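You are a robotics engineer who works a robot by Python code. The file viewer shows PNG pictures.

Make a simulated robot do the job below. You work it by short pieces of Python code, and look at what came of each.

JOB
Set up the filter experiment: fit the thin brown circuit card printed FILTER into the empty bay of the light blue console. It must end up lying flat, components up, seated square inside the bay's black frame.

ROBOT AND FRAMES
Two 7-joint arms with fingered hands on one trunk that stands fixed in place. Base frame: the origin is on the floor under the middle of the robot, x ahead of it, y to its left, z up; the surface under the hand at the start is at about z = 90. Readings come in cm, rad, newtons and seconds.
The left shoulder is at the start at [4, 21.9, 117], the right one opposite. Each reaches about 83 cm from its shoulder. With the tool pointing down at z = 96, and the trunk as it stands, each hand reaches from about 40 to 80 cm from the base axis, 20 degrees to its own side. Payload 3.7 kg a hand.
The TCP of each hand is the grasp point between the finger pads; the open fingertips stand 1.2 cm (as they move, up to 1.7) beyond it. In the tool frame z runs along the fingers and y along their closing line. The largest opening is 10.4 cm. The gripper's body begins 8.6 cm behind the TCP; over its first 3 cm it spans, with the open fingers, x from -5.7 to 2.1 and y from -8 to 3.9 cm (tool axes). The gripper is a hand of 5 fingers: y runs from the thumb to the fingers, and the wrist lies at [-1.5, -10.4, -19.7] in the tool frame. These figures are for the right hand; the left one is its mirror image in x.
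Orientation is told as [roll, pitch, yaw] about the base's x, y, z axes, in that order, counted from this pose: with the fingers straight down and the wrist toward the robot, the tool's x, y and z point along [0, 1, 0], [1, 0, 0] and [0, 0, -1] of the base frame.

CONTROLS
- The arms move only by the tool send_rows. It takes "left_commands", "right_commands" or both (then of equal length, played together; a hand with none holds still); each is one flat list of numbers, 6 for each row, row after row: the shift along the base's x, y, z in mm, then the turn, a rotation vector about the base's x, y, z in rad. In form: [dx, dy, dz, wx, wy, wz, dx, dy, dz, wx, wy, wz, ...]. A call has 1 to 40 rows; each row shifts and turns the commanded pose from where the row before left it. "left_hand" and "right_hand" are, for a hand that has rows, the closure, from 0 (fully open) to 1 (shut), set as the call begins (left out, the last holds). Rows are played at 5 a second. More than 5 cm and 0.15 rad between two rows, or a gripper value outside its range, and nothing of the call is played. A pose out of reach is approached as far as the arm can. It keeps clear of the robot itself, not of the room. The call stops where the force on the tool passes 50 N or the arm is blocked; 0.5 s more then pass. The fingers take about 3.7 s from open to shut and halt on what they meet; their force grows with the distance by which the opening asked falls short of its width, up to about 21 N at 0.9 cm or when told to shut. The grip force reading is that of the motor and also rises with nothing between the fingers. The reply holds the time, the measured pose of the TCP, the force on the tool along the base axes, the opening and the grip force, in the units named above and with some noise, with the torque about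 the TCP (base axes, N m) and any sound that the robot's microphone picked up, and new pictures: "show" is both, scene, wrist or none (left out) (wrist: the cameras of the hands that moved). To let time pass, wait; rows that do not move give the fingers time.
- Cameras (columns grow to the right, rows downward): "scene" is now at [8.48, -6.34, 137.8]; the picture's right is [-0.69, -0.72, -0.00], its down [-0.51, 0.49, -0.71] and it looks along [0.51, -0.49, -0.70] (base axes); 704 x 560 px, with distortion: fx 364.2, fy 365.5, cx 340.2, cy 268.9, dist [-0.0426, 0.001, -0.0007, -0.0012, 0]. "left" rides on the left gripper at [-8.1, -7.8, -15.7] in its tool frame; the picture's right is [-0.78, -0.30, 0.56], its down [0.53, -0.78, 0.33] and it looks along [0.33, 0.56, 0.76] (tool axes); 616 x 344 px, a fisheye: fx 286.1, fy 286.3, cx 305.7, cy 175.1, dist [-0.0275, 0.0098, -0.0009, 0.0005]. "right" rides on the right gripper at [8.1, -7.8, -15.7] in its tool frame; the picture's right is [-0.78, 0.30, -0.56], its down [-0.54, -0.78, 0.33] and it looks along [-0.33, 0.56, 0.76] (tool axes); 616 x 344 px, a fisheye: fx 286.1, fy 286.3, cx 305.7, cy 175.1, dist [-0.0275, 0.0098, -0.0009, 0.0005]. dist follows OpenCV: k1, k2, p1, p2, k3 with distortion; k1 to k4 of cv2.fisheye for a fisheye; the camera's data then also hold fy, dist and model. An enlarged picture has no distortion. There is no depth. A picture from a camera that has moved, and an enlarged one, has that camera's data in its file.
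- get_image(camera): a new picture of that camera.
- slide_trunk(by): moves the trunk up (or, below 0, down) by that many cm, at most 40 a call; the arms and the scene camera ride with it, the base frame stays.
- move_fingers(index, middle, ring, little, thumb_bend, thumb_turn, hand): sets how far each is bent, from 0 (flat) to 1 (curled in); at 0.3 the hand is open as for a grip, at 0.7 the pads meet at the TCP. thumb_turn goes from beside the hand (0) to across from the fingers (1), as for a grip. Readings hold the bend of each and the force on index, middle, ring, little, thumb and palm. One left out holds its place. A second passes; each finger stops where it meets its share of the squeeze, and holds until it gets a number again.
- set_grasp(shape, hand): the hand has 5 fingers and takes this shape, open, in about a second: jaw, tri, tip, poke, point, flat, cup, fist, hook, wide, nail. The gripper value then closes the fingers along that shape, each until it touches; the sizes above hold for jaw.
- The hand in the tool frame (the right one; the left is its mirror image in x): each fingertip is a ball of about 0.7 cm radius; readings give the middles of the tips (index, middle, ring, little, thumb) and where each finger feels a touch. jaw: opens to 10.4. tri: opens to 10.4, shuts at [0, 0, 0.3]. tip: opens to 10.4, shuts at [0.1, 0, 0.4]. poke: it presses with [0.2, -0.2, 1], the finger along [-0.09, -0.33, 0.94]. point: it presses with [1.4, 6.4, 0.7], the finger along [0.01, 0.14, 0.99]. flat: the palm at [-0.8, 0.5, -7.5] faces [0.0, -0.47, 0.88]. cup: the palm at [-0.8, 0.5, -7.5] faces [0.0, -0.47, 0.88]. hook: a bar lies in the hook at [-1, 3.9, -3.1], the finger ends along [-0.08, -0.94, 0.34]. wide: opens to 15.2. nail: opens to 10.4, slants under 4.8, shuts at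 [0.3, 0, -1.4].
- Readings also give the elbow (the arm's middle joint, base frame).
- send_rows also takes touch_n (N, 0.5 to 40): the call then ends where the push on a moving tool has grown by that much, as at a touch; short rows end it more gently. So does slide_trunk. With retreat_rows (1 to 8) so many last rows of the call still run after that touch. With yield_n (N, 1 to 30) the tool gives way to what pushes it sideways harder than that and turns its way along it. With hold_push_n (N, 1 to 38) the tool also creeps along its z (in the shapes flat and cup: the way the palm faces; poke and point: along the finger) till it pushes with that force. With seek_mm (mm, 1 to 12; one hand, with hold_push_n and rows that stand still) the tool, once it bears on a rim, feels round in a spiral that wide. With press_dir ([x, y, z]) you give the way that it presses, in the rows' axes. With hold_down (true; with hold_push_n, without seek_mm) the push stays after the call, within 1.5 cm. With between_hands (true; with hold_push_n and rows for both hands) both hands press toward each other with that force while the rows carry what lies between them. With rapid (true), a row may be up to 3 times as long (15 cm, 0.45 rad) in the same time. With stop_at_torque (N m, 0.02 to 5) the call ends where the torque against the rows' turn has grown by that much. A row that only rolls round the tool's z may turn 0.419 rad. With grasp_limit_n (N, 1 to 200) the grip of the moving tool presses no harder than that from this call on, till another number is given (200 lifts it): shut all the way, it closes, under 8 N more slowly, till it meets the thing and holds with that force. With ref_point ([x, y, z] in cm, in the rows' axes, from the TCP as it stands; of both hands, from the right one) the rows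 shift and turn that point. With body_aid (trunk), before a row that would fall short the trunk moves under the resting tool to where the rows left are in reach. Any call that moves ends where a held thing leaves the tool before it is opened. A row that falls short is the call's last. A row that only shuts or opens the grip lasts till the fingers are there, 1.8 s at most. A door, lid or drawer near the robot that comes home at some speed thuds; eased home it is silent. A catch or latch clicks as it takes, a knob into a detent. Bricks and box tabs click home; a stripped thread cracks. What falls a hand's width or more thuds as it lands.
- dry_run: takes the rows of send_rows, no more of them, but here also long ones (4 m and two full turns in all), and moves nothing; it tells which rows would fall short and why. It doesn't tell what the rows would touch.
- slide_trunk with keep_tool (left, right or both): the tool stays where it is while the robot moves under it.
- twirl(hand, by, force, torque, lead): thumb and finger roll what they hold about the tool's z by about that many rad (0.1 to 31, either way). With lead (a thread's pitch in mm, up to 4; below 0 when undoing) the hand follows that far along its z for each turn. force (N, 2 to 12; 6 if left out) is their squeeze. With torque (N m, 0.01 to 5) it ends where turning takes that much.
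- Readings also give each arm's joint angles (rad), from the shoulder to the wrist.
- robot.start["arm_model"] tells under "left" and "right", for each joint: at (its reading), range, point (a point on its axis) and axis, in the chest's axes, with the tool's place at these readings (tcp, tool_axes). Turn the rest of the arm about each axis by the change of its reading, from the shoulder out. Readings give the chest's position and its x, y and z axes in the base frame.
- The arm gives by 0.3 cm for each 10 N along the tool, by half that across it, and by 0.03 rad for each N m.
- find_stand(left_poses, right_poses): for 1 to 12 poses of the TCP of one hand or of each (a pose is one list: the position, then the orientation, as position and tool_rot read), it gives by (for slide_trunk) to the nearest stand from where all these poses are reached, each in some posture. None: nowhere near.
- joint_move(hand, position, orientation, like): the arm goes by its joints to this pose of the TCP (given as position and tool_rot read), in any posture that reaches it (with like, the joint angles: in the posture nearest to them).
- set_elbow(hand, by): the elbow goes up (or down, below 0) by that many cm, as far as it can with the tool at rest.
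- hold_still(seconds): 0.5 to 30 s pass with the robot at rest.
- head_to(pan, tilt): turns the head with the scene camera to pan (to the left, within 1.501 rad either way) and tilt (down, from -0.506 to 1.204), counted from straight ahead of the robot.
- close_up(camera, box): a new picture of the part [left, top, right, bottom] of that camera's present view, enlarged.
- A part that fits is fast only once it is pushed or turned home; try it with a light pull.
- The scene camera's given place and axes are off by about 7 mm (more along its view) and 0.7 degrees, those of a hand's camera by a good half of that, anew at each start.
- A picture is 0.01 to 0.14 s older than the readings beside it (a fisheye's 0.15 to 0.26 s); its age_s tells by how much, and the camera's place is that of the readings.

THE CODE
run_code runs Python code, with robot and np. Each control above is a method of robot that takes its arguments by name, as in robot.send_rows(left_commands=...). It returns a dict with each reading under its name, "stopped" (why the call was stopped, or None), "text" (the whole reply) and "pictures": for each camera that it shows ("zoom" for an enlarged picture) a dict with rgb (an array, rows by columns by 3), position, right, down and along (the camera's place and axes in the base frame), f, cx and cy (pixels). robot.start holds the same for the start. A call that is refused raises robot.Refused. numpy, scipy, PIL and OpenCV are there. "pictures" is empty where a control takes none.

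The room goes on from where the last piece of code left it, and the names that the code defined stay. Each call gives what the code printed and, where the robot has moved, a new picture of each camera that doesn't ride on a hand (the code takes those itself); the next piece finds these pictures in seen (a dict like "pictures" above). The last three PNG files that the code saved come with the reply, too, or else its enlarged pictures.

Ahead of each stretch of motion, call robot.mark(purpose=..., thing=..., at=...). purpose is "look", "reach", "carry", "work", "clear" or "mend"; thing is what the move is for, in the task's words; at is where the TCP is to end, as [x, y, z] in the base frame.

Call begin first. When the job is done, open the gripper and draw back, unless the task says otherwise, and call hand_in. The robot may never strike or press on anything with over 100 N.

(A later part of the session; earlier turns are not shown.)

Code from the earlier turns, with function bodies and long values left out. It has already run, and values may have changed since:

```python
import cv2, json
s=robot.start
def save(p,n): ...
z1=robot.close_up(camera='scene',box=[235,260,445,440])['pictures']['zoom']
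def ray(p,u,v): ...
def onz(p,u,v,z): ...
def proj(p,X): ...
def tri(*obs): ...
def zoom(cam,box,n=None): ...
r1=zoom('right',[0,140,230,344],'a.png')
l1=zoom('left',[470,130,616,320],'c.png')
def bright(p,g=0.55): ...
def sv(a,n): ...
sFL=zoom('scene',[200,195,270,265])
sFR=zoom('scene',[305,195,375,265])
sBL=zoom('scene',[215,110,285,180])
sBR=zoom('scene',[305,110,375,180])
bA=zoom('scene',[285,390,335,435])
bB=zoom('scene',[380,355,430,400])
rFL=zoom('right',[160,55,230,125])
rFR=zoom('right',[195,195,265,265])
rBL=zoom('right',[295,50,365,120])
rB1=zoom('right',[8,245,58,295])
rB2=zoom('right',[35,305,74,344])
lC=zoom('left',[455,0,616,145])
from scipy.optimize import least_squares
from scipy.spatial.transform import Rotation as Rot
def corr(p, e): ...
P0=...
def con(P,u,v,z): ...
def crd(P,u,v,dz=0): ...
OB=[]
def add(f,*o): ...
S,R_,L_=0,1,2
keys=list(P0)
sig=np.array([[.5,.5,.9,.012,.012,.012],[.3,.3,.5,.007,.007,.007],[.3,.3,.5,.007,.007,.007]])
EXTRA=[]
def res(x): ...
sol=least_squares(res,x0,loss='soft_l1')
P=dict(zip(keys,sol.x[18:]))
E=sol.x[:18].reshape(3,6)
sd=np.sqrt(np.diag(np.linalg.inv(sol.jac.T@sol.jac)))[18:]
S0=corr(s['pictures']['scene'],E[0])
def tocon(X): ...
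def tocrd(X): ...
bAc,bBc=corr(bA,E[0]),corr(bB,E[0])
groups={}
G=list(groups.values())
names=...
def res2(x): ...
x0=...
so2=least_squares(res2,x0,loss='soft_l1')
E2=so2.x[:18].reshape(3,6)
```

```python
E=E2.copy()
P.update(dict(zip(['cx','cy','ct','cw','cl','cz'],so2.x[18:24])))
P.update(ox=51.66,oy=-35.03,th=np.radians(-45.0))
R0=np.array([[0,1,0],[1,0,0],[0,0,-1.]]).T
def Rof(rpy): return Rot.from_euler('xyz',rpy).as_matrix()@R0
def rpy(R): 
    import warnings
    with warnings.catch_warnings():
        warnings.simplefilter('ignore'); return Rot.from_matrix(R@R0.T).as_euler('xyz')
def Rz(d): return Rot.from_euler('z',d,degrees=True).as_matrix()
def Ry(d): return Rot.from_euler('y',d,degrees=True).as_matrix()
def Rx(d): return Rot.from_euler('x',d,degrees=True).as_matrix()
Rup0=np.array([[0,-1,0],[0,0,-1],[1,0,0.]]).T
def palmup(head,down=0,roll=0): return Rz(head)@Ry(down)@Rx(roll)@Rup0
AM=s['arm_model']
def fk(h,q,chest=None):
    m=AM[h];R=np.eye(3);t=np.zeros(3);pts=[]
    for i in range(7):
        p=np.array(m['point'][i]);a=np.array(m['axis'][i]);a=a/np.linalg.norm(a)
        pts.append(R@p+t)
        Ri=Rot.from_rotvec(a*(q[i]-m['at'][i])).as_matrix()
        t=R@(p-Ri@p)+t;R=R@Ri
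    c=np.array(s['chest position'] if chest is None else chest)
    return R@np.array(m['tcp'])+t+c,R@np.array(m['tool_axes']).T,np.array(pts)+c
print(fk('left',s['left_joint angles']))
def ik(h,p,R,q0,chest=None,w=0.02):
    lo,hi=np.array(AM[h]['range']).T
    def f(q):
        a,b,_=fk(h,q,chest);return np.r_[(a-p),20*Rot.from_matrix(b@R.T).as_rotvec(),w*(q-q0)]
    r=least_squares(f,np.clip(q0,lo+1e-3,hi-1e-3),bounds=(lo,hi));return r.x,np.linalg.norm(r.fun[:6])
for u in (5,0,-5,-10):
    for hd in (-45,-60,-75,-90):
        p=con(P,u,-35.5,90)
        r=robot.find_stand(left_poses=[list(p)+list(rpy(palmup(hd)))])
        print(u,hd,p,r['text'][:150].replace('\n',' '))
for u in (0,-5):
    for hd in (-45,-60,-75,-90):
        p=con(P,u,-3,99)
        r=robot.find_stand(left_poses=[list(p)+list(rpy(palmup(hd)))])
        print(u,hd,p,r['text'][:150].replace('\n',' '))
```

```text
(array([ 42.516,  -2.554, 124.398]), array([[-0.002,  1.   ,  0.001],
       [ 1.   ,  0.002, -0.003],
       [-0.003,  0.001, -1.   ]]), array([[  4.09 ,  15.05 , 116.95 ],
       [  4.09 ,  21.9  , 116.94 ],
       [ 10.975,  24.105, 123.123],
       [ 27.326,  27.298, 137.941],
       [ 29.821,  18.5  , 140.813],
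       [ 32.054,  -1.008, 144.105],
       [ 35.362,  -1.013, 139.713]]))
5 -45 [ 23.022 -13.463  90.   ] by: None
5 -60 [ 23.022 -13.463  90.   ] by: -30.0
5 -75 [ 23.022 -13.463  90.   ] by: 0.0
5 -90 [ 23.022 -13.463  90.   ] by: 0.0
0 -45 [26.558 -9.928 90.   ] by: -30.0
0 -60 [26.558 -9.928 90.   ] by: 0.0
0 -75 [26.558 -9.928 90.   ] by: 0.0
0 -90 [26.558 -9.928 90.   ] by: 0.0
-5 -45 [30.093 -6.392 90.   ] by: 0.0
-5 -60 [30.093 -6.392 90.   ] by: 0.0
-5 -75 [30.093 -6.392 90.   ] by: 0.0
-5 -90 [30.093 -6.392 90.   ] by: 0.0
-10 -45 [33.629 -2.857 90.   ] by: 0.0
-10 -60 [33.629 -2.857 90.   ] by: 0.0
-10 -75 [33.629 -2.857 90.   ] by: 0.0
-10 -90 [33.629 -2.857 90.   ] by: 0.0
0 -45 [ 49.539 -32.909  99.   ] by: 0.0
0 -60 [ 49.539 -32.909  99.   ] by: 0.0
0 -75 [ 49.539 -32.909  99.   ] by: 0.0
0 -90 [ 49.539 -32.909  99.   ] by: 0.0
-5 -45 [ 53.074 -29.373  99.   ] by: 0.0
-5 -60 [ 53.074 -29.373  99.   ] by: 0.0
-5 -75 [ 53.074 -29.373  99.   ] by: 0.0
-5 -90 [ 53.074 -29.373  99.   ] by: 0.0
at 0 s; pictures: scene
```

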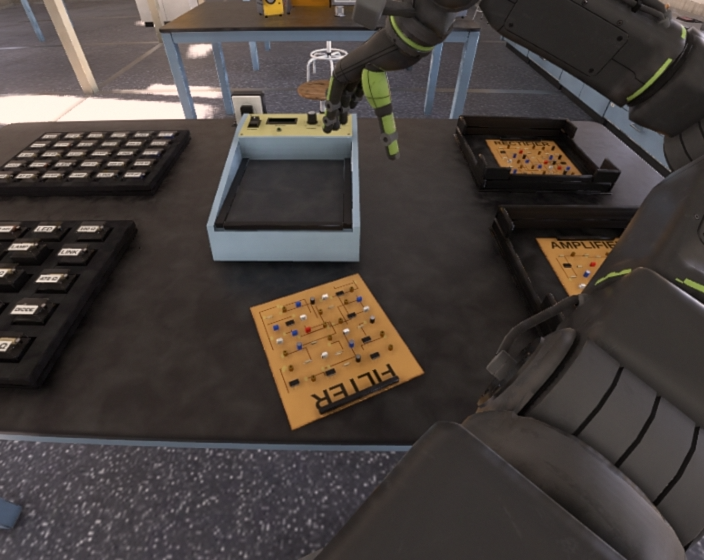

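```python
def rows_between(p0,Ra,p1,Rb,n,long=False,ease=False):
    rv=Rot.from_matrix(Rb@Ra.T).as_rotvec()
    if long: a=np.linalg.norm(rv); rv=rv/a*(a-2*np.pi)
    t=np.linspace(0,1,n+1)
    if ease: t=0.35*t+0.65*(3*t**2-2*t**3)
    w=np.diff(t)[:,None]
    return np.hstack([w*(np.array(p1)-p0)*10,w*rv])
def flat(r): return [float(x) for x in np.ravel(r)]
pl=np.array(s['left_position']);Rl=Rof(s['left_tool_rot'])
pr=np.array(s['right_position']);Rr=Rof(s['right_tool_rot'])
hd=-65
pg=con(P,-6,-35.5,90);Rg=palmup(hd);ppre=pg-6*Rg[:,2]
print(Rot.from_matrix(Rg@Rl.T).as_rotvec())
for long in (False,True):
    rows=np.vstack([rows_between(pl,Rl,ppre,Rg,16,long),rows_between(ppre,Rg,pg,Rg,2),rows_between(pg,Rg,pg+[0,0,15],Rg,3),rows_between(pg+[0,0,15],Rg,con(P,-3,-3,105),Rg,6),rows_between(con(P,-3,-3,105),Rg,con(P,-3,-3,98.5),Rg,2)])
    d=robot.dry_run(left_commands=flat(rows));print(long,d['text'],d.keys())
for yaw in (-20,20,45,70,100):
    R1=Rz(yaw)@R0;p1=crd(P,0,0,1.2);p2=con(P,-3,-27.5,91);R2=Rz(yaw-24.5)@R0
    rows=np.vstack([rows_between(pr,Rr,p1+[0,0,6],R1,6),rows_between(p1+[0,0,6],R1,p1,R1,2),rows_between(p1,R1,p2,R2,6)])
    d=robot.dry_run(right_commands=flat(rows));print(yaw,d['text'])
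```

```text
[-1.524  0.968  1.522]
False left hand would fall short: row 13, 14, 15, 16, 17, 20, 21, 22 (row 13: joint 4 at its end (1 is at the shoulder); short by 2.1 cm and 0.14 rad; another posture of the arm reaches the last pose; with body_aid the robot looks for a place from which the rows are in reach)
left fingertips at the last pose, as now bent (base frame): [[52.3, -30.7, 92.8], [50.8, -31.5, 92.7], [49.1, -31.9, 92.6], [46.9, -30.8, 92.9], [51.7, -30.9, 104.5]] dict_keys(['stopped', 'text', 'left hand would fall short', 'left fingertips at the last pose, as now bent (base frame)', 'pictures'])
True left hand would fall short: row 8, 9, 10, 11, 12, 13, 14, 15, 16, 17, 18, 19, 20, 21, 22, 23, 24, 25, 26, 27, 28, 29 (row 8: joint 4 at its end (1 is at the shoulder); short by 1.6 cm and 0.175 rad; another posture of the arm reaches the last pose; with body_aid the robot looks for a place from which the rows are in reach)
left fingertips at the last pose, as now bent (base frame): [[52.3, -30.7, 92.8], [50.8, -31.5, 92.7], [49.1, -31.9, 92.6], [46.9, -30.8, 92.9], [51.7, -30.9, 104.5]] dict_keys(['stopped', 'text', 'left hand would fall short', 'left fingertips at the last pose, as now bent (base frame)', 'pictures'])
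-20 right hand would fall short: row 5, 6, 8, 9, 10, 11 (row 5: joint 4 at its end (1 is at the shoulder); short by 2.0 cm and 0.035 rad; another posture of the arm reaches the last pose; with body_aid the robot looks for a place from which the rows are in reach)
right fingertips at the last pose, as now bent (base frame): [[38.8, -16.9, 90.8], [37.7, -18.2, 90.7], [36.5, -19.4, 91.1], [35.3, -20.3, 93.0], [30.1, -9.2, 90.9]]
20 right hand would fall short: row 9, 10, 11, 12, 13, 14 (row 9: joint 4 at its end (1 is at the shoulder); short by 0.9 cm and 0.017 rad; the last pose is in reach with the trunk moved by 5.0 cm; with body_aid the robot looks for a place from which the rows are in reach)
right fingertips at the last pose, as now bent (base frame): [[40.1, -13.2, 90.8], [40.1, -14.9, 90.7], [39.9, -16.5, 91.1], [39.6, -18.0, 93.0], [28.4, -12.8, 90.9]]
45 right hand would fall short: row 12, 13, 14 (row 12: joint 4 at its end (1 is at the shoulder); short by 0.9 cm and 0.017 rad; the last pose is in reach with the trunk moved by 5.0 cm; with body_aid the robot looks for a place from which the rows are in reach)
right fingertips at the last pose, as now bent (base frame): [[39.5, -10.7, 90.8], [40.2, -12.3, 90.7], [40.8, -13.8, 91.1], [41.1, -15.3, 93.0], [28.7, -15.4, 90.8]]
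70 every row is in reach
right fingertips at the last pose, as now bent (base frame): [[37.9, -8.7, 90.8], [39.2, -9.9, 90.7], [40.4, -11.0, 91.1], [41.3, -12.2, 93.0], [30.1, -17.5, 90.9]]
100 every row is in reach
right fingertips at the last pose, as now bent (base frame): [[35.1, -7.5, 90.8], [36.8, -7.9, 90.7], [38.4, -8.3, 91.1], [39.8, -8.9, 93.0], [32.8, -19.0, 90.9]]
at 0 s; pictures: scene
```

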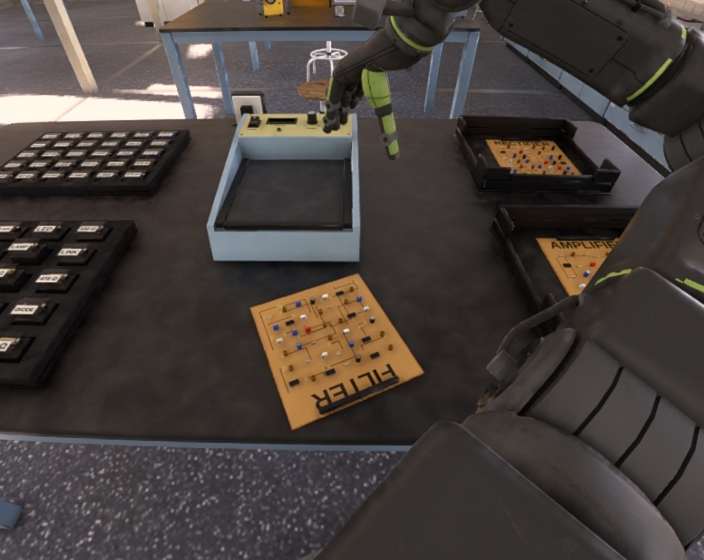

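```python
def ortho(p,fn,ur,vr,sc=30):
    us=np.arange(ur[0],ur[1],1/sc);vs=np.arange(vr[1],vr[0],-1/sc)
    o=fn(0,0);U=fn(1,0)-o;V=fn(0,1)-o
    X=o+us[None,:,None]*U+vs[:,None,None]*V
    uv=proj(p,X.reshape(-1,3)).reshape(len(vs),len(us),2).astype(np.float32)
    im=cv2.remap(np.ascontiguousarray(p['rgb'].astype(np.uint8)),uv[...,0],uv[...,1],cv2.INTER_CUBIC)
    im=bright(im,.7).copy()
    for u in range(int(np.ceil(ur[0])),int(ur[1])+1):
        if u%2==0:
            x=int(round((u-ur[0])*sc));cv2.line(im,(x,0),(x,8),(255,255,255),1);cv2.putText(im,str(u),(x-8,22),0,.4,(255,255,255),1)
    for v in range(int(np.ceil(vr[0])),int(vr[1])+1):
        if v%2==0:
            y=int(round((vr[1]-v)*sc));cv2.line(im,(0,y),(8,y),(255,255,255),1);cv2.putText(im,str(v),(10,y+4),0,.4,(255,255,255),1)
    return im
a=ortho(corr(z1,E[0]),lambda u,v:crd(P,u,v),(-12,12),(-13,13))
b=ortho(corr(r1,E[1]),lambda u,v:crd(P,u,v),(-12,12),(-13,13))
sv(np.hstack([a,b]),'a.png')
for hd in (-75,-80,-85):
  for u in (-2,1):
    pg=con(P,u,-35.7,90);Rg=palmup(hd);ppre=pg-6*Rg[:,2];pm=con(P,u,-27,102)
    rows=np.vstack([rows_between(pl,Rl,ppre,Rg,16),rows_between(ppre,Rg,pg,Rg,2),rows_between(pg,Rg,pm,Rg,3),rows_between(pm,Rg,con(P,-2,-3,104),Rg,6),rows_between(con(P,-2,-3,104),Rg,con(P,-2,-3,98.5),Rg,2)])
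    d=robot.dry_run(left_commands=flat(rows));print(hd,u,d['text'].split('\n')[0])
    q,e=ik('left',pg,Rg,np.array([1,1,-1,2,-1,1,0.]));pts=fk('left',q)[2];print(q,e,pts[3],pts[5],np.linalg.norm(pts[5]-pts[1]))
```

```text
-75 -2 every row is in reach
[ 0.42   0.59  -1.184  2.379 -2.604  0.991  0.131] 9.038410369419184e-05 [15.979 37.956 92.216] [ 21.279  10.283 100.446] 26.49832725540031
-75 1 left hand would fall short: row 13, 14, 15, 16 (row 13: joint 4 at its end (1 is at the shoulder); short by 0.9 cm and 0.052 rad; another posture of the arm reaches the last pose; with body_aid the robot looks for a place from which the rows are in reach)
[ 0.387  0.507 -1.238  2.39  -2.72   1.056  0.181] 9.578702148448159e-05 [15.544 35.59  90.638] [ 19.157   8.162 100.447] 26.220683187239448
-80 -2 every row is in reach
[ 0.495  0.622 -1.205  2.347 -2.459  0.933  0.036] 8.156984059344331e-05 [17.514 38.812 93.612] [ 22.93   10.784 100.446] 27.391414646629922
-80 1 every row is in reach
[ 0.455  0.538 -1.244  2.363 -2.577  1.     0.095] 8.765247161578509e-05 [17.101 36.49  91.875] [ 20.809   8.662 100.446] 26.95402191243055
-85 -2 every row is in reach
[ 0.577  0.647 -1.239  2.308 -2.308  0.879 -0.071] 7.117656298919922e-05 [19.091 39.467 95.106] [ 24.619  11.139 100.445] 28.443377957096562
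-85 1 every row is in reach
[ 0.531  0.565 -1.263  2.329 -2.432  0.945  0.001] 7.838107808711792e-05 [18.733 37.225 93.252] [ 22.497   9.017 100.446] 27.867207303653508
at 0 s; pictures: scene, a.png
```

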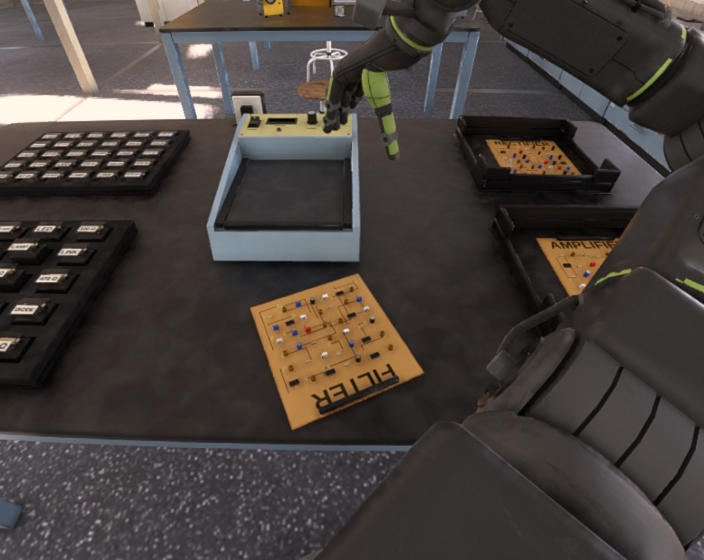

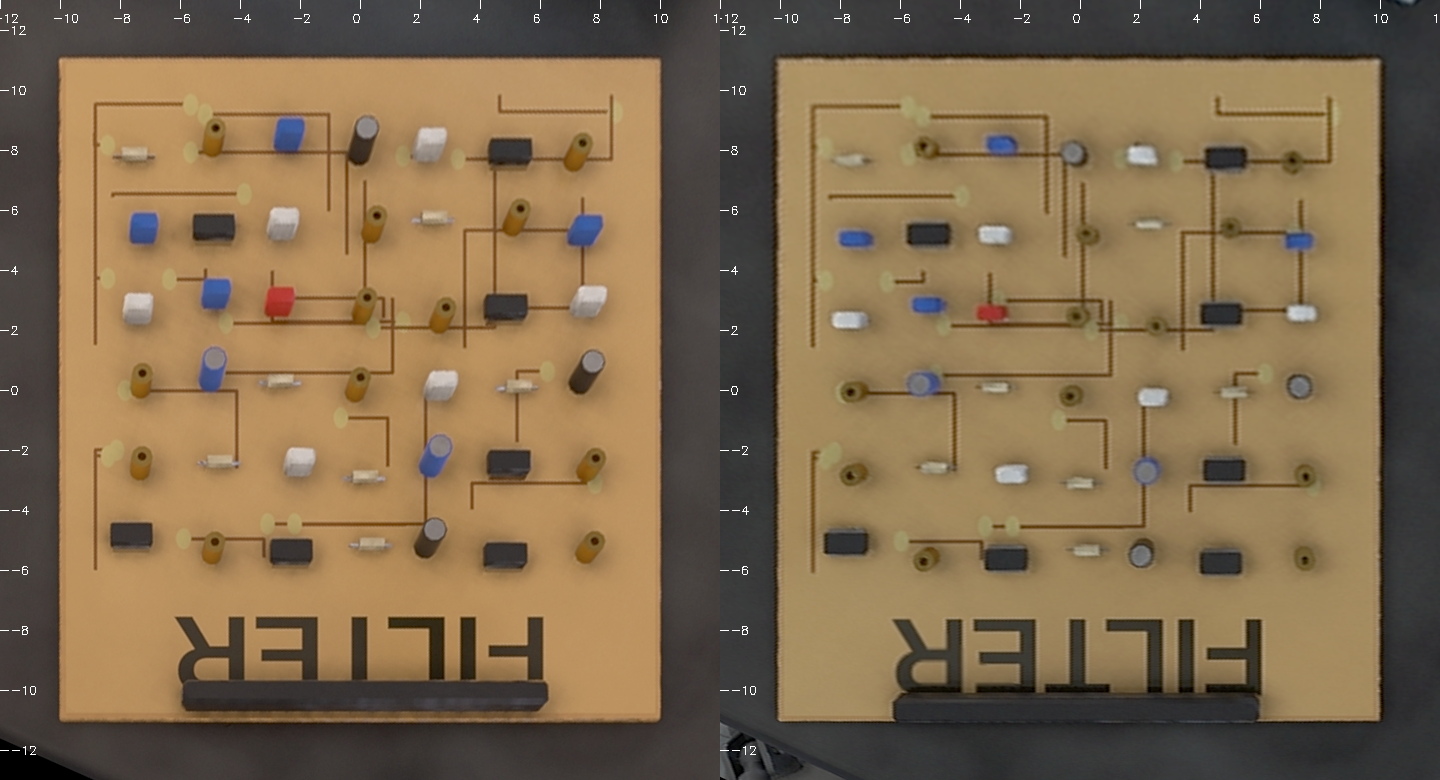

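```python
ST={'r':s}
def pose(h,r=None):
    r=r or ST['r']; return np.array(r[h+'_position'],float),Rof(r[h+'_tool_rot'])
def show(r,hs=('left','right')):
    ST['r']=r; print('t',r['time'],'stopped',r['stopped'])
    for h in hs:
        print(h,{k[len(h)+1:]:r[k] for k in r if k.startswith(h+'_')})
    print({k:r[k] for k in r if not k.startswith(('left_','right_')) and k not in('text','pictures','time','stopped','chest axes')})
p0,Ra=pose('right')
yaw1=np.degrees(P['ct'])+90
Rd=Rz(yaw1)@Ry(-1.1)@R0
print('tips z',[(Rd@np.array(t))[2] for t in s['right_fingertips']])
ptouch=crd(P,-0.2,1.3,1.0)
robot.mark(purpose='reach',thing='FILTER circuit card',at=flat(ptouch))
rows=rows_between(p0,Ra,ptouch+[0,0,4.5],Rd,12,ease=True)
r=robot.send_rows(right_commands=flat(rows));show(r,['right'])
H1=r
h1r=robot.get_image(camera='right')['pictures']['right']
h1s=zoom('scene',[235,240,445,440])
sv(bright(h1s,.7),'a.png');sv(cv2.resize(bright(h1r,.7),None,fx=2,fy=2,interpolation=cv2.INTER_CUBIC),'b.png')
```

```text
tips z [np.float64(-0.17783349290108916), np.float64(-0.2660891371760651), np.float64(0.14325938152181839), np.float64(2.0390697460730043), np.float64(-0.20363227309711082)]
t 3.8 stopped stopped in row 12 (right hand): the arm was blocked (forearm on something outside); the commanded pose is now the measured one
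right {'position': [34.7, -30.14, 96.38], 'tool_rot': [-0.01, -0.005, 1.147], 'force': [0.5, 0.1, 0.0], 'ft_torque': [-0.01, 0.02, -0.01], 'gripper_width': 10.37, 'grip_force': 0.0, 'shape': 'jaw', 'bend': [0.3, 0.3, 0.3, 0.3, 0.3, 0.97], 'finger forces': [0.0, 0.0, 0.0, 0.0, 0.0, 0.1], 'fingertips': [[0.59, 5.84, 0.29], [-1.0, 5.93, 0.38], [-2.81, 5.9, -0.03], [-4.29, 5.7, -1.93], [0.06, -5.92, 0.09]], 'joint angles': [0.077, 1.133, 0.188, 2.14, 1.695, -1.48, -0.595], 'elbow': [7.04, -50.83, 104.14]}
{"right joints allow a turn about the tool's z of": [1.047, -2.967], 'the right forearm leant on something, up to 54 N': '', 'trunk travel left (down, up)': [-40.6, 6.6], 'chest position': [0.02, -0.16, 116.86], 'head pan, tilt': [-0.766, 0.778], 'hardest press of base, trunk or arm so far': '53 N', 'stops so far': 1, 'stopped in row 12 (right hand)': 'the arm was blocked (forearm on something outside); the commanded pose is now the measured one'}
at 4 s; hardest press of base, trunk or arm so far: 53 N; pictures: scene, a.png, b.png
```

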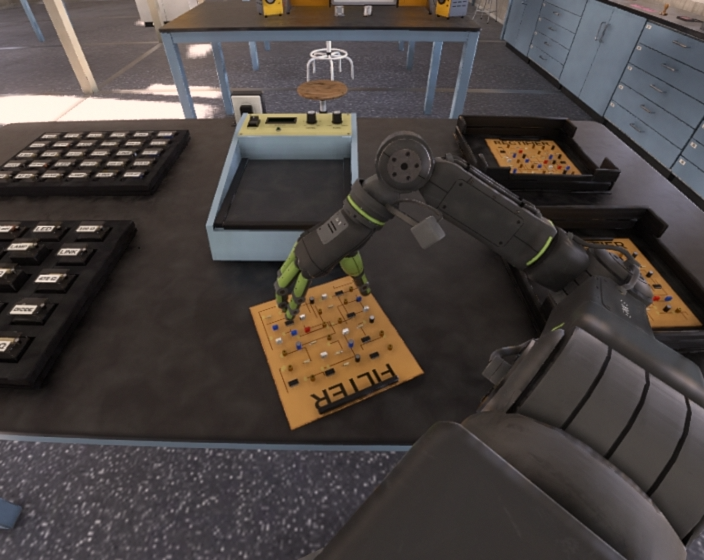

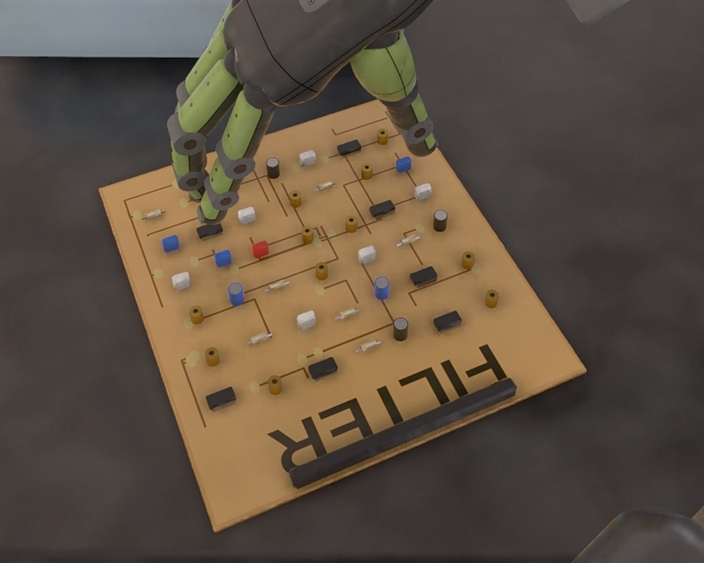

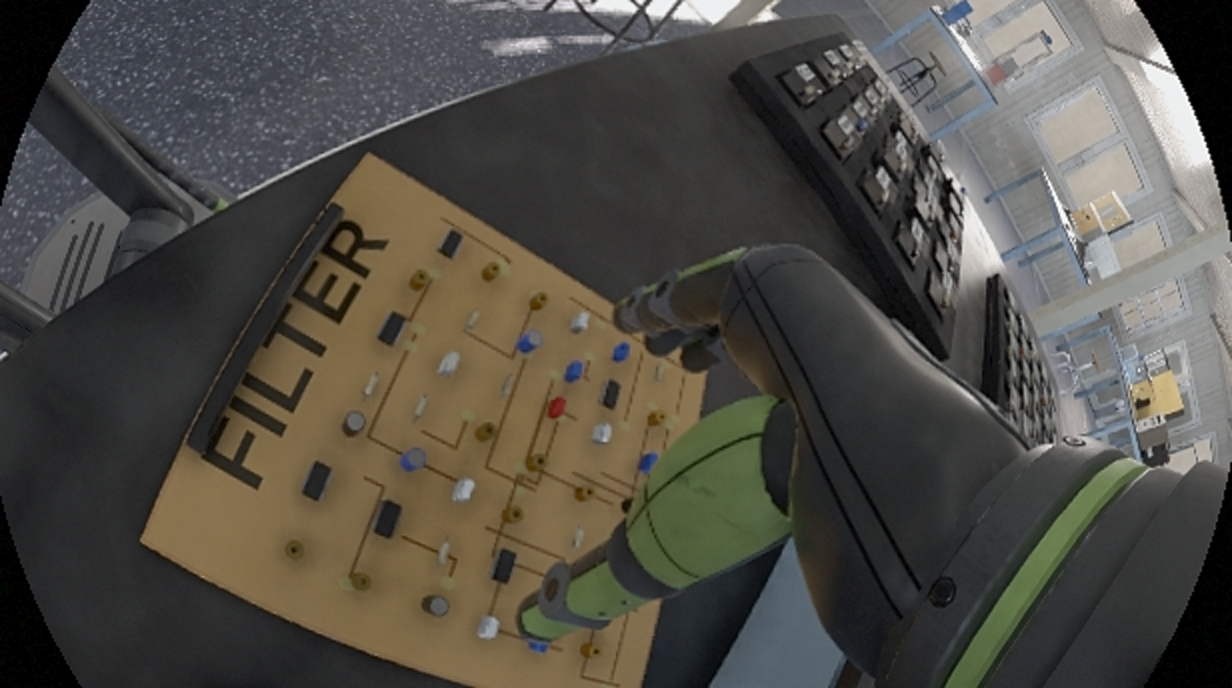

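```python
def ik_el(h,p,R,q0,ez,chest=None):
    lo,hi=np.array(AM[h]['range']).T
    def f(q):
        a,b,pts=fk(h,q,chest);return np.r_[(a-p),20*Rot.from_matrix(b@R.T).as_rotvec(),0.02*(pts[3][2]-ez),0.002*(q-q0)]
    r=least_squares(f,np.clip(q0,lo+1e-3,hi-1e-3),bounds=(lo,hi));return r.x,np.linalg.norm(r.fun[:6])
q=np.array(H1['right_joint angles']);print(fk('right',q)[2], tocon(H1['right_elbow']))
pn,Rn=pose('right')
for nm,p_,R__ in [('now',pn,Rn),('touch',ptouch,Rd),('end',con(P,0,-26.4,90.8),Rz(-24.6)@Rd)]:
    for ez in (105,112,118,125):
        qq,e=ik_el('right',p_,R__,q,ez);pts=fk('right',qq)[2];print(nm,ez,qq,round(e,2),pts[3],tocon(pts[3]))
a=zoom('scene',[480,190,704,400]);sv(bright(a,.6),'a.png')
sv(cv2.resize(np.hstack([bright(s['pictures']['scene'],.6)[180:400,470:704],bright(seen['scene'],.6)[180:400,470:704]]),None,fx=3,fy=3,interpolation=cv2.INTER_CUBIC),'b.png')
S0=corr(s['pictures']['scene'],E[0])
print(tocon(onz(S0,492,228,89.6)),[tocon(onz(S0,499,207,z)) for z in (93,95,97,99)])
```

```text
[[  4.09  -15.07  117.01 ]
 [  4.091 -21.92  117.03 ]
 [  4.4   -30.546 113.023]
 [  7.077 -50.833 104.169]
 [ 15.624 -48.495 107.785]
 [ 31.475 -40.082 116.422]
 [ 32.896 -37.069 112.05 ]] [ 42.723 -20.379 104.14 ]
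now 105 [ 0.049  1.165  0.183  2.133  1.71  -1.439 -0.61 ] 0.0 [  6.672 -51.227 105.   ] [ 43.264 -20.358 105.   ]
now 112 [-0.103  1.404  0.174  2.133  1.848 -1.183 -0.666] 0.0 [  5.552 -53.271 112.   ] [ 45.501 -19.705 112.   ]
now 118 [-1.152  1.548  1.121  2.133  1.955 -1.024 -0.727] 0.0 [  5.45  -53.675 116.741] [ 45.86  -19.491 116.741]
now 125 [-1.152  1.549  1.121  2.133  1.955 -1.024 -0.727] 0.0 [  5.453 -53.675 116.742] [ 45.857 -19.489 116.742]
touch 105 [-0.041  1.179  0.058  2.1    1.685 -1.281 -0.759] 0.0 [  5.609 -51.302 105.   ] [ 44.069 -21.057 105.   ]
touch 112 [-0.007  1.419 -0.134  2.1    1.835 -1.028 -0.812] 0.0 [  6.043 -53.244 112.   ] [ 45.135 -19.377 112.   ]
touch 118 [ 2.302  1.521 -2.566  2.101  1.986 -0.836 -0.896] 0.0 [  7.191 -53.549 117.606] [ 44.539 -18.349 117.606]
touch 125 [ 2.302  1.521 -2.566  2.1    1.986 -0.836 -0.896] 0.0 [  7.201 -53.548 117.613] [ 44.531 -18.344 117.613]
end 105 [ 0.484  1.137 -0.683  2.487  0.99  -1.15   0.362] 0.0 [ 12.211 -50.197 104.999] [ 38.62  -17.17  104.999]
end 112 [ 1.058  1.271 -1.331  2.487  0.966 -0.936  0.529] 0.0 [ 14.109 -51.661 111.997] [ 38.313 -14.792 111.997]
end 118 [ 1.727  1.244 -2.063  2.487  0.902 -0.76   0.702] 0.0 [ 15.95  -51.392 117.995] [ 36.821 -13.681 117.995]
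end 125 [ 2.158  1.085 -2.566  2.487  0.747 -0.577  0.972] 0.0 [ 18.159 -49.44  124.431] [ 33.878 -13.499 124.431]
[41.801 10.594 89.6  ] [array([43.112, 13.358, 93.   ]), array([41.652, 10.48 , 95.   ]), array([40.191,  7.602, 97.   ]), array([38.731,  4.724, 99.   ])]
at 4 s; hardest press of base, trunk or arm so far: 53 N; pictures: a.png, b.png
```

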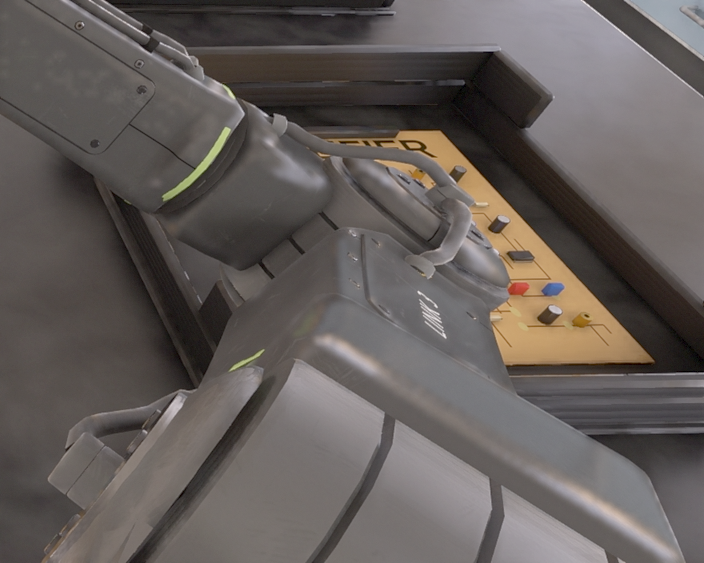

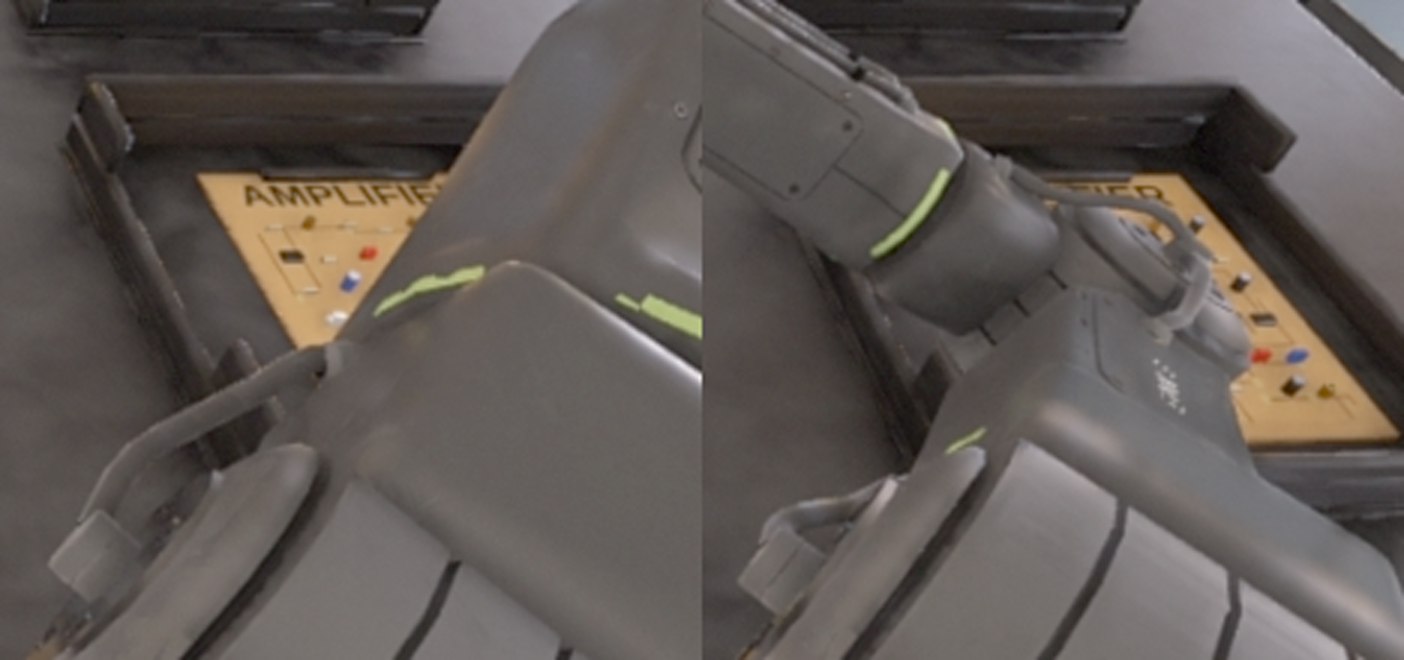

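```python
def jac(h,q,chest=None):
    a,b,_=fk(h,q,chest);J=np.zeros((6,7))
    for i in range(7):
        d=np.zeros(7);d[i]=1e-5;a2,b2,_=fk(h,q+d,chest)
        J[:3,i]=(a2-a)/1e-5/100;J[3:,i]=Rot.from_matrix(b2@b.T).as_rotvec()/1e-5
    return J
def sim(h,q,rows,chest=None,k=0.0,qr=None,sub=3):
    q=np.array(q,float);p,R,_=fk(h,q,chest);out=[];lo,hi=np.array(AM[h]['range']).T
    for row in rows:
        for j in range(sub):
            p=p+row[:3]/10/sub;R=Rot.from_rotvec(row[3:]/sub).as_matrix()@R
            a,b,_=fk(h,q,chest);e=np.r_[(p-a)/100,Rot.from_matrix(R@b.T).as_rotvec()]
            J=jac(h,q,chest);Ji=J.T@np.linalg.inv(J@J.T+1e-5*np.eye(6))
            dq=Ji@e
            if k: dq+=(np.eye(7)-Ji@J)@(k/sub*(qr-q))
            q=np.clip(q+dq,lo,hi)
        out.append((q.copy(),fk(h,q,chest)[2][3]))
    return out
o=sim('right',s['right_joint angles'],rows)
for a_,b_ in o: print(a_,b_)
print(H1['right_joint angles'])
```

```text
[ 0.222  1.743  0.238  1.92   1.685 -1.325  0.349] [  4.683 -53.081 123.272]
[ 0.264  1.666  0.219  1.953  1.667 -1.355  0.291] [  5.073 -53.451 120.922]
[ 0.315  1.535  0.218  1.99   1.626 -1.433  0.216] [  6.169 -53.637 117.023]
[ 0.29   1.398  0.285  2.027  1.594 -1.513  0.122] [  7.338 -53.274 112.944]
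[ 0.238  1.307  0.332  2.06   1.596 -1.54   0.014] [  7.743 -52.729 110.117]
[ 0.192  1.237  0.349  2.088  1.611 -1.548 -0.102] [  7.811 -52.131 107.879]
[ 0.155  1.181  0.342  2.109  1.63  -1.547 -0.22 ] [  7.73  -51.542 106.093]
[ 0.128  1.138  0.315  2.123  1.647 -1.543 -0.335] [  7.624 -51.001 104.696]
[ 0.113  1.105  0.275  2.131  1.66  -1.539 -0.44 ] [  7.57  -50.527 103.619]
[ 0.106  1.079  0.23   2.134  1.669 -1.537 -0.53 ] [  7.593 -50.125 102.798]
[ 0.106  1.06   0.19   2.134  1.672 -1.538 -0.6  ] [  7.671 -49.802 102.195]
[ 0.108  1.047  0.161  2.133  1.673 -1.539 -0.645] [  7.754 -49.583 101.81 ]
[0.077, 1.133, 0.188, 2.14, 1.695, -1.48, -0.595]
at 4 s; hardest press of base, trunk or arm so far: 53 N; pictures: none, as the robot has not moved
```

```python
pend=con(P,0,-26.4,90.8);Rend=Rz(-24.6)@Rd
ch=np.array(H1['chest position'])
for up in (0,6):
    c2=ch+[0,0,up]
    for ez in (110,114,118):
        qq,e=ik_el('right',pn,Rn,q,ez,c2)
        rws=np.vstack([rows_between(pn,Rn,ptouch,Rd,3),rows_between(ptouch,Rd,pend,Rend,6),rows_between(pend,Rend,con(P,20,-10,112),Rend,6)])
        o=sim('right',qq,rws,c2)
        print(up,ez,qq,np.round([b_[2] for a_,b_ in o],1),o[8][0])
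    pg=con(P,-2,-35.7,90);Rg=palmup(-80);ppre=pg-6*Rg[:,2];pm=con(P,-2,-27,102)
    rws=np.vstack([rows_between(pl+[0,0,up],Rl,ppre,Rg,16),rows_between(ppre,Rg,pg,Rg,2),rows_between(pg,Rg,pm,Rg,3),rows_between(pm,Rg,con(P,-2,-3,104),Rg,6),rows_between(con(P,-2,-3,104),Rg,con(P,-2,-3,98.5),Rg,2)])
    o=sim('left',s['left_joint angles'],rws,c2)
    for a_,b_ in o[::2]: print('   L',a_,b_,tocon(b_))
```

```text
0 110 [-0.024  1.34   0.141  2.124  1.81  -1.254 -0.65 ] [109.1 108.1 107.1 106.8 106.1 104.9 103.2 101.2  99.1 104.3 108.8 106.5 106.4 107.6 109.6] [ 0.268  0.949 -0.389  2.481  0.985 -1.344  0.222]
0 114 [-0.156  1.472  0.184  2.124  1.895 -1.116 -0.693] [114.7 113.8 111.8 111.1 109.8 108.  105.8 103.4 101.  107.2 123.2 108.4 107.8 108.6 110.3] [ 0.322  1.015 -0.467  2.481  0.992 -1.279  0.267]
0 118 [-1.152  1.554  1.122  2.125  1.96  -1.025 -0.732] [116.8 116.9 117.1 117.2 117.6 118.1 118.9 119.9 121.1 119.3 115.3 112.5 111.4 111.4 112.4] [-1.152  1.942  0.857  2.483  0.87  -0.688  0.776]
   L [ 2.265  0.266 -1.523  1.668 -1.447  1.618 -1.614] [ 27.715  28.433 136.892] [-27.943 -61.807 136.892]
   L [ 2.184  0.346 -1.527  1.8   -1.388  1.549 -1.332] [ 28.776  30.898 134.513] [-30.437 -62.8   134.513]
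   L [ 2.09   0.439 -1.541  1.946 -1.367  1.436 -1.062] [ 29.494  33.693 131.614] [-32.921 -64.268 131.614]
   L [ 1.984  0.54  -1.57   2.097 -1.399  1.287 -0.804] [ 29.728  36.607 128.211] [-35.146 -66.163 128.211]
   L [ 1.858  0.642 -1.62   2.243 -1.503  1.114 -0.55 ] [ 29.402  39.411 124.318] [-36.899 -68.376 124.318]
   L [ 1.7    0.739 -1.688  2.368 -1.706  0.937 -0.285] [ 28.484  41.896 119.812] [-38.007 -70.783 119.812]
   L [ 1.473  0.825 -1.747  2.452 -2.021  0.783 -0.007] [ 26.698  43.961 114.269] [-38.205 -73.505 114.269]
   L [ 1.149  0.898 -1.745  2.47  -2.397  0.654  0.249] [ 23.193  45.548 107.808] [-36.848 -77.106 107.808]
   L [ 0.939  0.799 -1.674  2.409 -2.61   0.661  0.421] [ 22.776  43.3   102.77 ] [-34.964 -75.812 102.77 ]
   L [ 1.059  0.599 -1.593  2.348 -2.475  0.789  0.489] [ 27.686  38.21  103.446] [-34.837 -68.74  103.446]
   L [ 1.299  0.446 -1.473  2.232 -2.168  0.853  0.493] [ 32.333  33.859 109.143] [-35.045 -62.378 109.143]
   L [ 1.358  0.269 -1.475  1.923 -2.024  0.788  0.343] [ 34.33   28.501 110.501] [-32.669 -57.178 110.501]
   L [ 1.397  0.078 -1.465  1.566 -1.837  0.742  0.116] [ 35.221  22.481 111.609] [-29.042 -52.291 111.609]
   L [ 1.405 -0.159 -1.404  1.11  -1.63   0.759 -0.216] [ 34.524  15.008 112.14 ] [-23.266 -47.499 112.14 ]
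   L [ 1.308 -0.166 -1.448  1.07  -1.657  0.687 -0.278] [ 33.852  14.787 109.126] [-22.634 -47.819 109.126]
6 110 [-0.08   1.144  0.117  2.097  1.626 -1.297 -0.717] [109.1 108.2 107.4 106.8 105.9 104.8 103.4 101.7  99.9 103.7 107.3 108.4 108.8 109.8 111.6] [ 0.014  0.773 -0.294  2.397  0.819 -1.315  0.01 ]
6 114 [-0.115  1.284  0.057  2.097  1.706 -1.147 -0.733] [112.9 111.7 110.6 110.1 109.2 107.9 106.1 104.1 101.9 106.8 112.2 111.5 110.9 111.5 112.8] [ 0.059  0.861 -0.373  2.397  0.827 -1.241  0.081]
6 118 [-0.126  1.42  -0.023  2.097  1.793 -1.003 -0.762] [116.2 114.5 113.  112.5 111.6 110.1 108.1 105.8 103.4 109.1 117.6 113.9 112.7 112.8 113.9] [ 0.1    0.921 -0.437  2.397  0.83  -1.19   0.132]
   L [ 2.261  0.268 -1.526  1.678 -1.451  1.613 -1.606] [ 27.804  28.495 142.765] [-28.05  -61.787 142.765]
   L [ 2.168  0.35  -1.538  1.826 -1.407  1.533 -1.313] [ 29.029  31.023 140.085] [-30.704 -62.709 140.085]
   L [ 2.062  0.443 -1.564  1.98  -1.408  1.408 -1.037] [ 29.885  33.811 136.813] [-33.281 -64.075 136.813]
   L [ 1.938  0.542 -1.608  2.131 -1.473  1.251 -0.774] [ 30.222  36.657 132.937] [-35.531 -65.849 132.937]
   L [ 1.788  0.64  -1.672  2.265 -1.621  1.076 -0.519] [ 29.919  39.357 128.406] [-37.226 -67.972 128.406]
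   L [ 1.591  0.733 -1.746  2.36  -1.867  0.904 -0.264] [ 28.769  41.757 123.021] [-38.11  -70.483 123.021]
   L [ 1.321  0.817 -1.79   2.393 -2.189  0.746 -0.025] [ 26.192  43.772 116.722] [-37.713 -73.73  116.722]
   L [ 0.979  0.878 -1.757  2.346 -2.518  0.575  0.182] [ 21.74   45.132 110.399] [-35.526 -77.84  110.399]
   L [ 0.772  0.783 -1.667  2.256 -2.687  0.55   0.319] [ 20.428  42.915 105.599] [-33.031 -77.2   105.599]
   L [ 0.883  0.606 -1.607  2.23  -2.575  0.697  0.375] [ 24.876  38.382 105.536] [-32.971 -70.849 105.536]
   L [ 1.115  0.456 -1.508  2.179 -2.311  0.811  0.408] [ 30.313  34.133 110.066] [-33.811 -64.001 110.066]
   L [ 1.201  0.271 -1.504  1.879 -2.146  0.743  0.284] [ 32.937  28.555 111.793] [-31.722 -58.201 111.793]
   L [ 1.267  0.076 -1.499  1.527 -1.93   0.682  0.069] [ 34.261  22.394 113.545] [-28.302 -52.908 113.545]
   L [ 1.289 -0.167 -1.436  1.069 -1.674  0.69  -0.285] [ 33.696  14.767 114.566] [-22.51  -47.914 114.566]
   L [ 1.189 -0.19  -1.462  0.982 -1.668  0.624 -0.397] [ 32.533  14.041 111.648] [-21.174 -48.224 111.648]
at 4 s; hardest press of base, trunk or arm so far: 53 N; pictures: none, as the robot has not moved
```

```python
for up in (6,):
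    c2=ch+[0,0,up]
    for ez in (119,122):
        qq=q.copy()
        for e_ in np.arange(106,ez+.1,1): qq,e=ik_el('right',pn,Rn,qq,e_,c2)
        print(ez,qq)
        for dy in (0,20,40):
            for ue in (0,-6):
                Rd2=Rz(dy)@Rd;pe=con(P,ue,-26.4,90.8)
                rws=np.vstack([rows_between(pn,Rn,ptouch,Rd2,4),rows_between(ptouch,Rd2,pe,Rz(-24.6)@Rd2,6)])
                o=sim('right',qq,rws,c2)
                print(up,ez,dy,ue,np.round([b_[2] for a_,b_ in o],1),o[-1][0],tocon(o[3][1]),tocon(o[-1][1]))
```

```text
119 [-0.116  1.453 -0.054  2.097  1.816 -0.968 -0.772]
6 119 0 0 [117.3 115.9 114.6 113.4 113.  112.  110.5 108.4 106.1 103.7] [ 0.109  0.932 -0.45   2.397  0.83  -1.18   0.141] [ 44.63  -20.485 113.439] [ 39.325 -22.665 103.715]
6 119 0 -6 [117.3 115.9 114.6 113.4 111.7 109.6 107.2 104.8 102.5 100.4] [ 0.321  0.731 -0.593  2.265  0.764 -1.303  0.15 ] [ 44.63  -20.485 113.439] [ 32.297 -22.146 100.412]
6 119 20 0 [115.8 113.5 111.7 110.2 109.9 109.4 108.7 107.7 106.5 105. ] [ 0.21   0.964 -0.479  2.279  1.169 -1.153 -0.3  ] [ 41.501 -19.532 110.193] [ 38.513 -21.023 104.96 ]
6 119 20 -6 [115.8 113.5 111.7 110.2 109.1 107.8 106.4 104.9 103.4 101.8] [ 0.402  0.762 -0.603  2.148  1.083 -1.263 -0.262] [ 41.501 -19.532 110.193] [ 31.735 -20.534 101.824]
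6 119 40 0 [114.5 111.8 109.8 108.3 107.9 107.4 106.8 106.2 105.4 104.5] [ 0.326  0.913 -0.519  2.147  1.414 -1.294 -0.708] [ 37.821 -18.291 108.303] [ 36.041 -20.02  104.465]
6 119 40 -6 [114.5 111.8 109.8 108.3 107.4 106.4 105.3 104.3 103.2 102.2] [ 0.492  0.724 -0.622  2.008  1.327 -1.368 -0.662] [ 37.821 -18.291 108.303] [ 29.491 -19.623 102.166]
122 [ 0.366  1.552 -0.603  2.097  1.893 -0.864 -0.81 ]
6 122 0 0 [121.1 120.1 119.2 118.1 117.7 116.8 115.5 113.7 111.4 108.8] [ 0.324  1.101 -0.735  2.397  0.818 -1.02   0.307] [ 44.272 -18.743 118.15 ] [ 39.535 -19.017 108.761]
6 122 0 -6 [121.1 120.1 119.2 118.1 116.5 114.4 112.1 109.5 106.9 104.4] [ 0.481  0.864 -0.806  2.265  0.788 -1.172  0.291] [ 44.272 -18.743 118.15 ] [ 32.894 -18.722 104.428]
6 122 20 0 [120.  118.  116.1 114.4 114.2 113.9 113.3 112.4 111.2 109.6] [ 0.414  1.111 -0.756  2.279  1.2   -0.975 -0.218] [ 41.852 -17.938 114.401] [ 38.831 -18.127 109.593]
6 122 20 -6 [120.  118.  116.1 114.4 113.3 112.1 110.7 109.1 107.5 105.8] [ 0.558  0.886 -0.82   2.147  1.131 -1.107 -0.178] [ 41.852 -17.938 114.401] [ 32.413 -17.615 105.753]
6 122 40 0 [118.9 115.9 113.5 111.6 111.4 111.  110.6 110.  109.3 108.4] [ 0.489  1.037 -0.751  2.147  1.483 -1.13  -0.686] [ 38.455 -16.956 111.581] [ 36.614 -17.604 108.433]
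6 122 40 -6 [118.9 115.9 113.5 111.6 110.7 109.8 108.8 107.7 106.7 105.6] [ 0.623  0.831 -0.816  2.008  1.403 -1.219 -0.63 ] [ 38.455 -16.956 111.581] [ 30.27  -17.165 105.568]
at 4 s; hardest press of base, trunk or arm so far: 53 N; pictures: none, as the robot has not moved
```

```python
robot.mark(purpose='mend',thing='right elbow, lifted clear of the tray',at=flat(pn))
r=robot.slide_trunk(by=6,keep_tool='right');show(r,['right'])
if r['stopped'] is None:
    r=robot.set_elbow(hand='right',by=float(122.3-r['right_elbow'][2]));show(r)
H2=r
pn,Rn=pose('right');c2=np.array(r['chest position'])
for ue in (0,2):
    rws=np.vstack([rows_between(pn,Rn,ptouch,Rd,4),rows_between(ptouch,Rd,con(P,ue,-26.4,90.8),Rend,6)])
    o=sim('right',r['right_joint angles'],rws,c2);print(np.round([b_[2] for a_,b_ in o],1),o[-1][0])
h2r=robot.get_image(camera='right')['pictures']['right']
h2s=zoom('scene',[235,250,445,450])
sv(bright(h2s,.7),'a.png');sv(cv2.resize(bright(h2r,.7),None,fx=2,fy=2,interpolation=cv2.INTER_CUBIC),'b.png')
```

```text
t 5.2 stopped None
right {'position': [34.74, -30.16, 96.34], 'tool_rot': [-0.01, -0.007, 1.149], 'force': [0.6, -0.3, 0.0], 'ft_torque': [0.0, 0.0, -0.01], 'gripper_width': 10.37, 'grip_force': 0.1, 'shape': 'jaw', 'bend': [0.3, 0.3, 0.3, 0.3, 0.3, 0.97], 'finger forces': [0.0, 0.0, 0.0, 0.0, 0.0, 0.0], 'fingertips': [[0.59, 5.84, 0.29], [-1.0, 5.93, 0.38], [-2.81, 5.9, -0.03], [-4.29, 5.7, -1.93], [0.06, -5.92, 0.09]], 'joint angles': [-0.063, 1.049, 0.171, 2.114, 1.574, -1.403, -0.705], 'elbow': [5.22, -49.58, 107.54]}
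{'trunk travel left (down, up)': [-46.6, 0.6], 'chest position': [0.24, -0.3, 122.88], 'head pan, tilt': [-0.766, 0.778], 'hardest press of base, trunk or arm so far': '53 N', 'stops so far': 1}
t 6.9 stopped None
left {'position': [42.59, -2.74, 130.32], 'tool_rot': [0.003, 0.001, 0.002], 'force': [0.4, -0.5, -0.5], 'ft_torque': [-0.03, 0.0, 0.0], 'gripper_width': 10.35, 'grip_force': 0.0, 'shape': 'jaw', 'bend': [0.3, 0.3, 0.3, 0.3, 0.3, 0.97], 'finger forces': [0.1, 0.0, 0.1, 0.2, 0.1, 0.0], 'fingertips': [[-0.61, 5.81, 0.31], [1.14, 5.93, 0.42], [2.78, 5.96, -0.01], [4.33, 5.76, -1.93], [0.04, -5.87, 0.25]], 'joint angles': [2.307, 0.23, -1.524, 1.606, -1.48, 1.635, -1.759], 'elbow': [27.35, 27.23, 143.73]}
right {'position': [34.71, -30.16, 96.39], 'tool_rot': [-0.01, -0.007, 1.149], 'force': [-1.3, 1.1, -0.2], 'ft_torque': [0.03, 0.04, 0.03], 'gripper_width': 10.37, 'grip_force': 0.0, 'shape': 'jaw', 'bend': [0.3, 0.3, 0.3, 0.3, 0.3, 0.97], 'finger forces': [0.0, 0.0, 0.0, 0.0, 0.0, 0.1], 'fingertips': [[0.59, 5.84, 0.29], [-1.0, 5.93, 0.38], [-2.81, 5.9, -0.03], [-4.29, 5.7, -1.93], [0.06, -5.92, 0.09]], 'joint angles': [-0.171, 1.548, -0.049, 2.117, 1.88, -0.878, -0.792], 'elbow': [5.95, -53.68, 121.52]}
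{'trunk travel left (down, up)': [-46.6, 0.6], 'chest position': [0.13, -0.16, 122.7], 'head pan, tilt': [-0.766, 0.778], 'hardest press of base, trunk or arm so far': '53 N', 'stops so far': 1}
[118.5 116.8 115.4 114.1 113.5 112.4 110.7 108.6 106.2 103.7] [ 0.123  0.936 -0.462  2.417  0.823 -1.197  0.164]
[118.5 116.8 115.4 114.1 114.1 113.5 112.2 110.4 108.1 105.6] [ 0.027  1.017 -0.398  2.453  0.846 -1.13   0.163]
at 7 s; hardest press of base, trunk or arm so far: 53 N; pictures: scene, a.png, b.png
```

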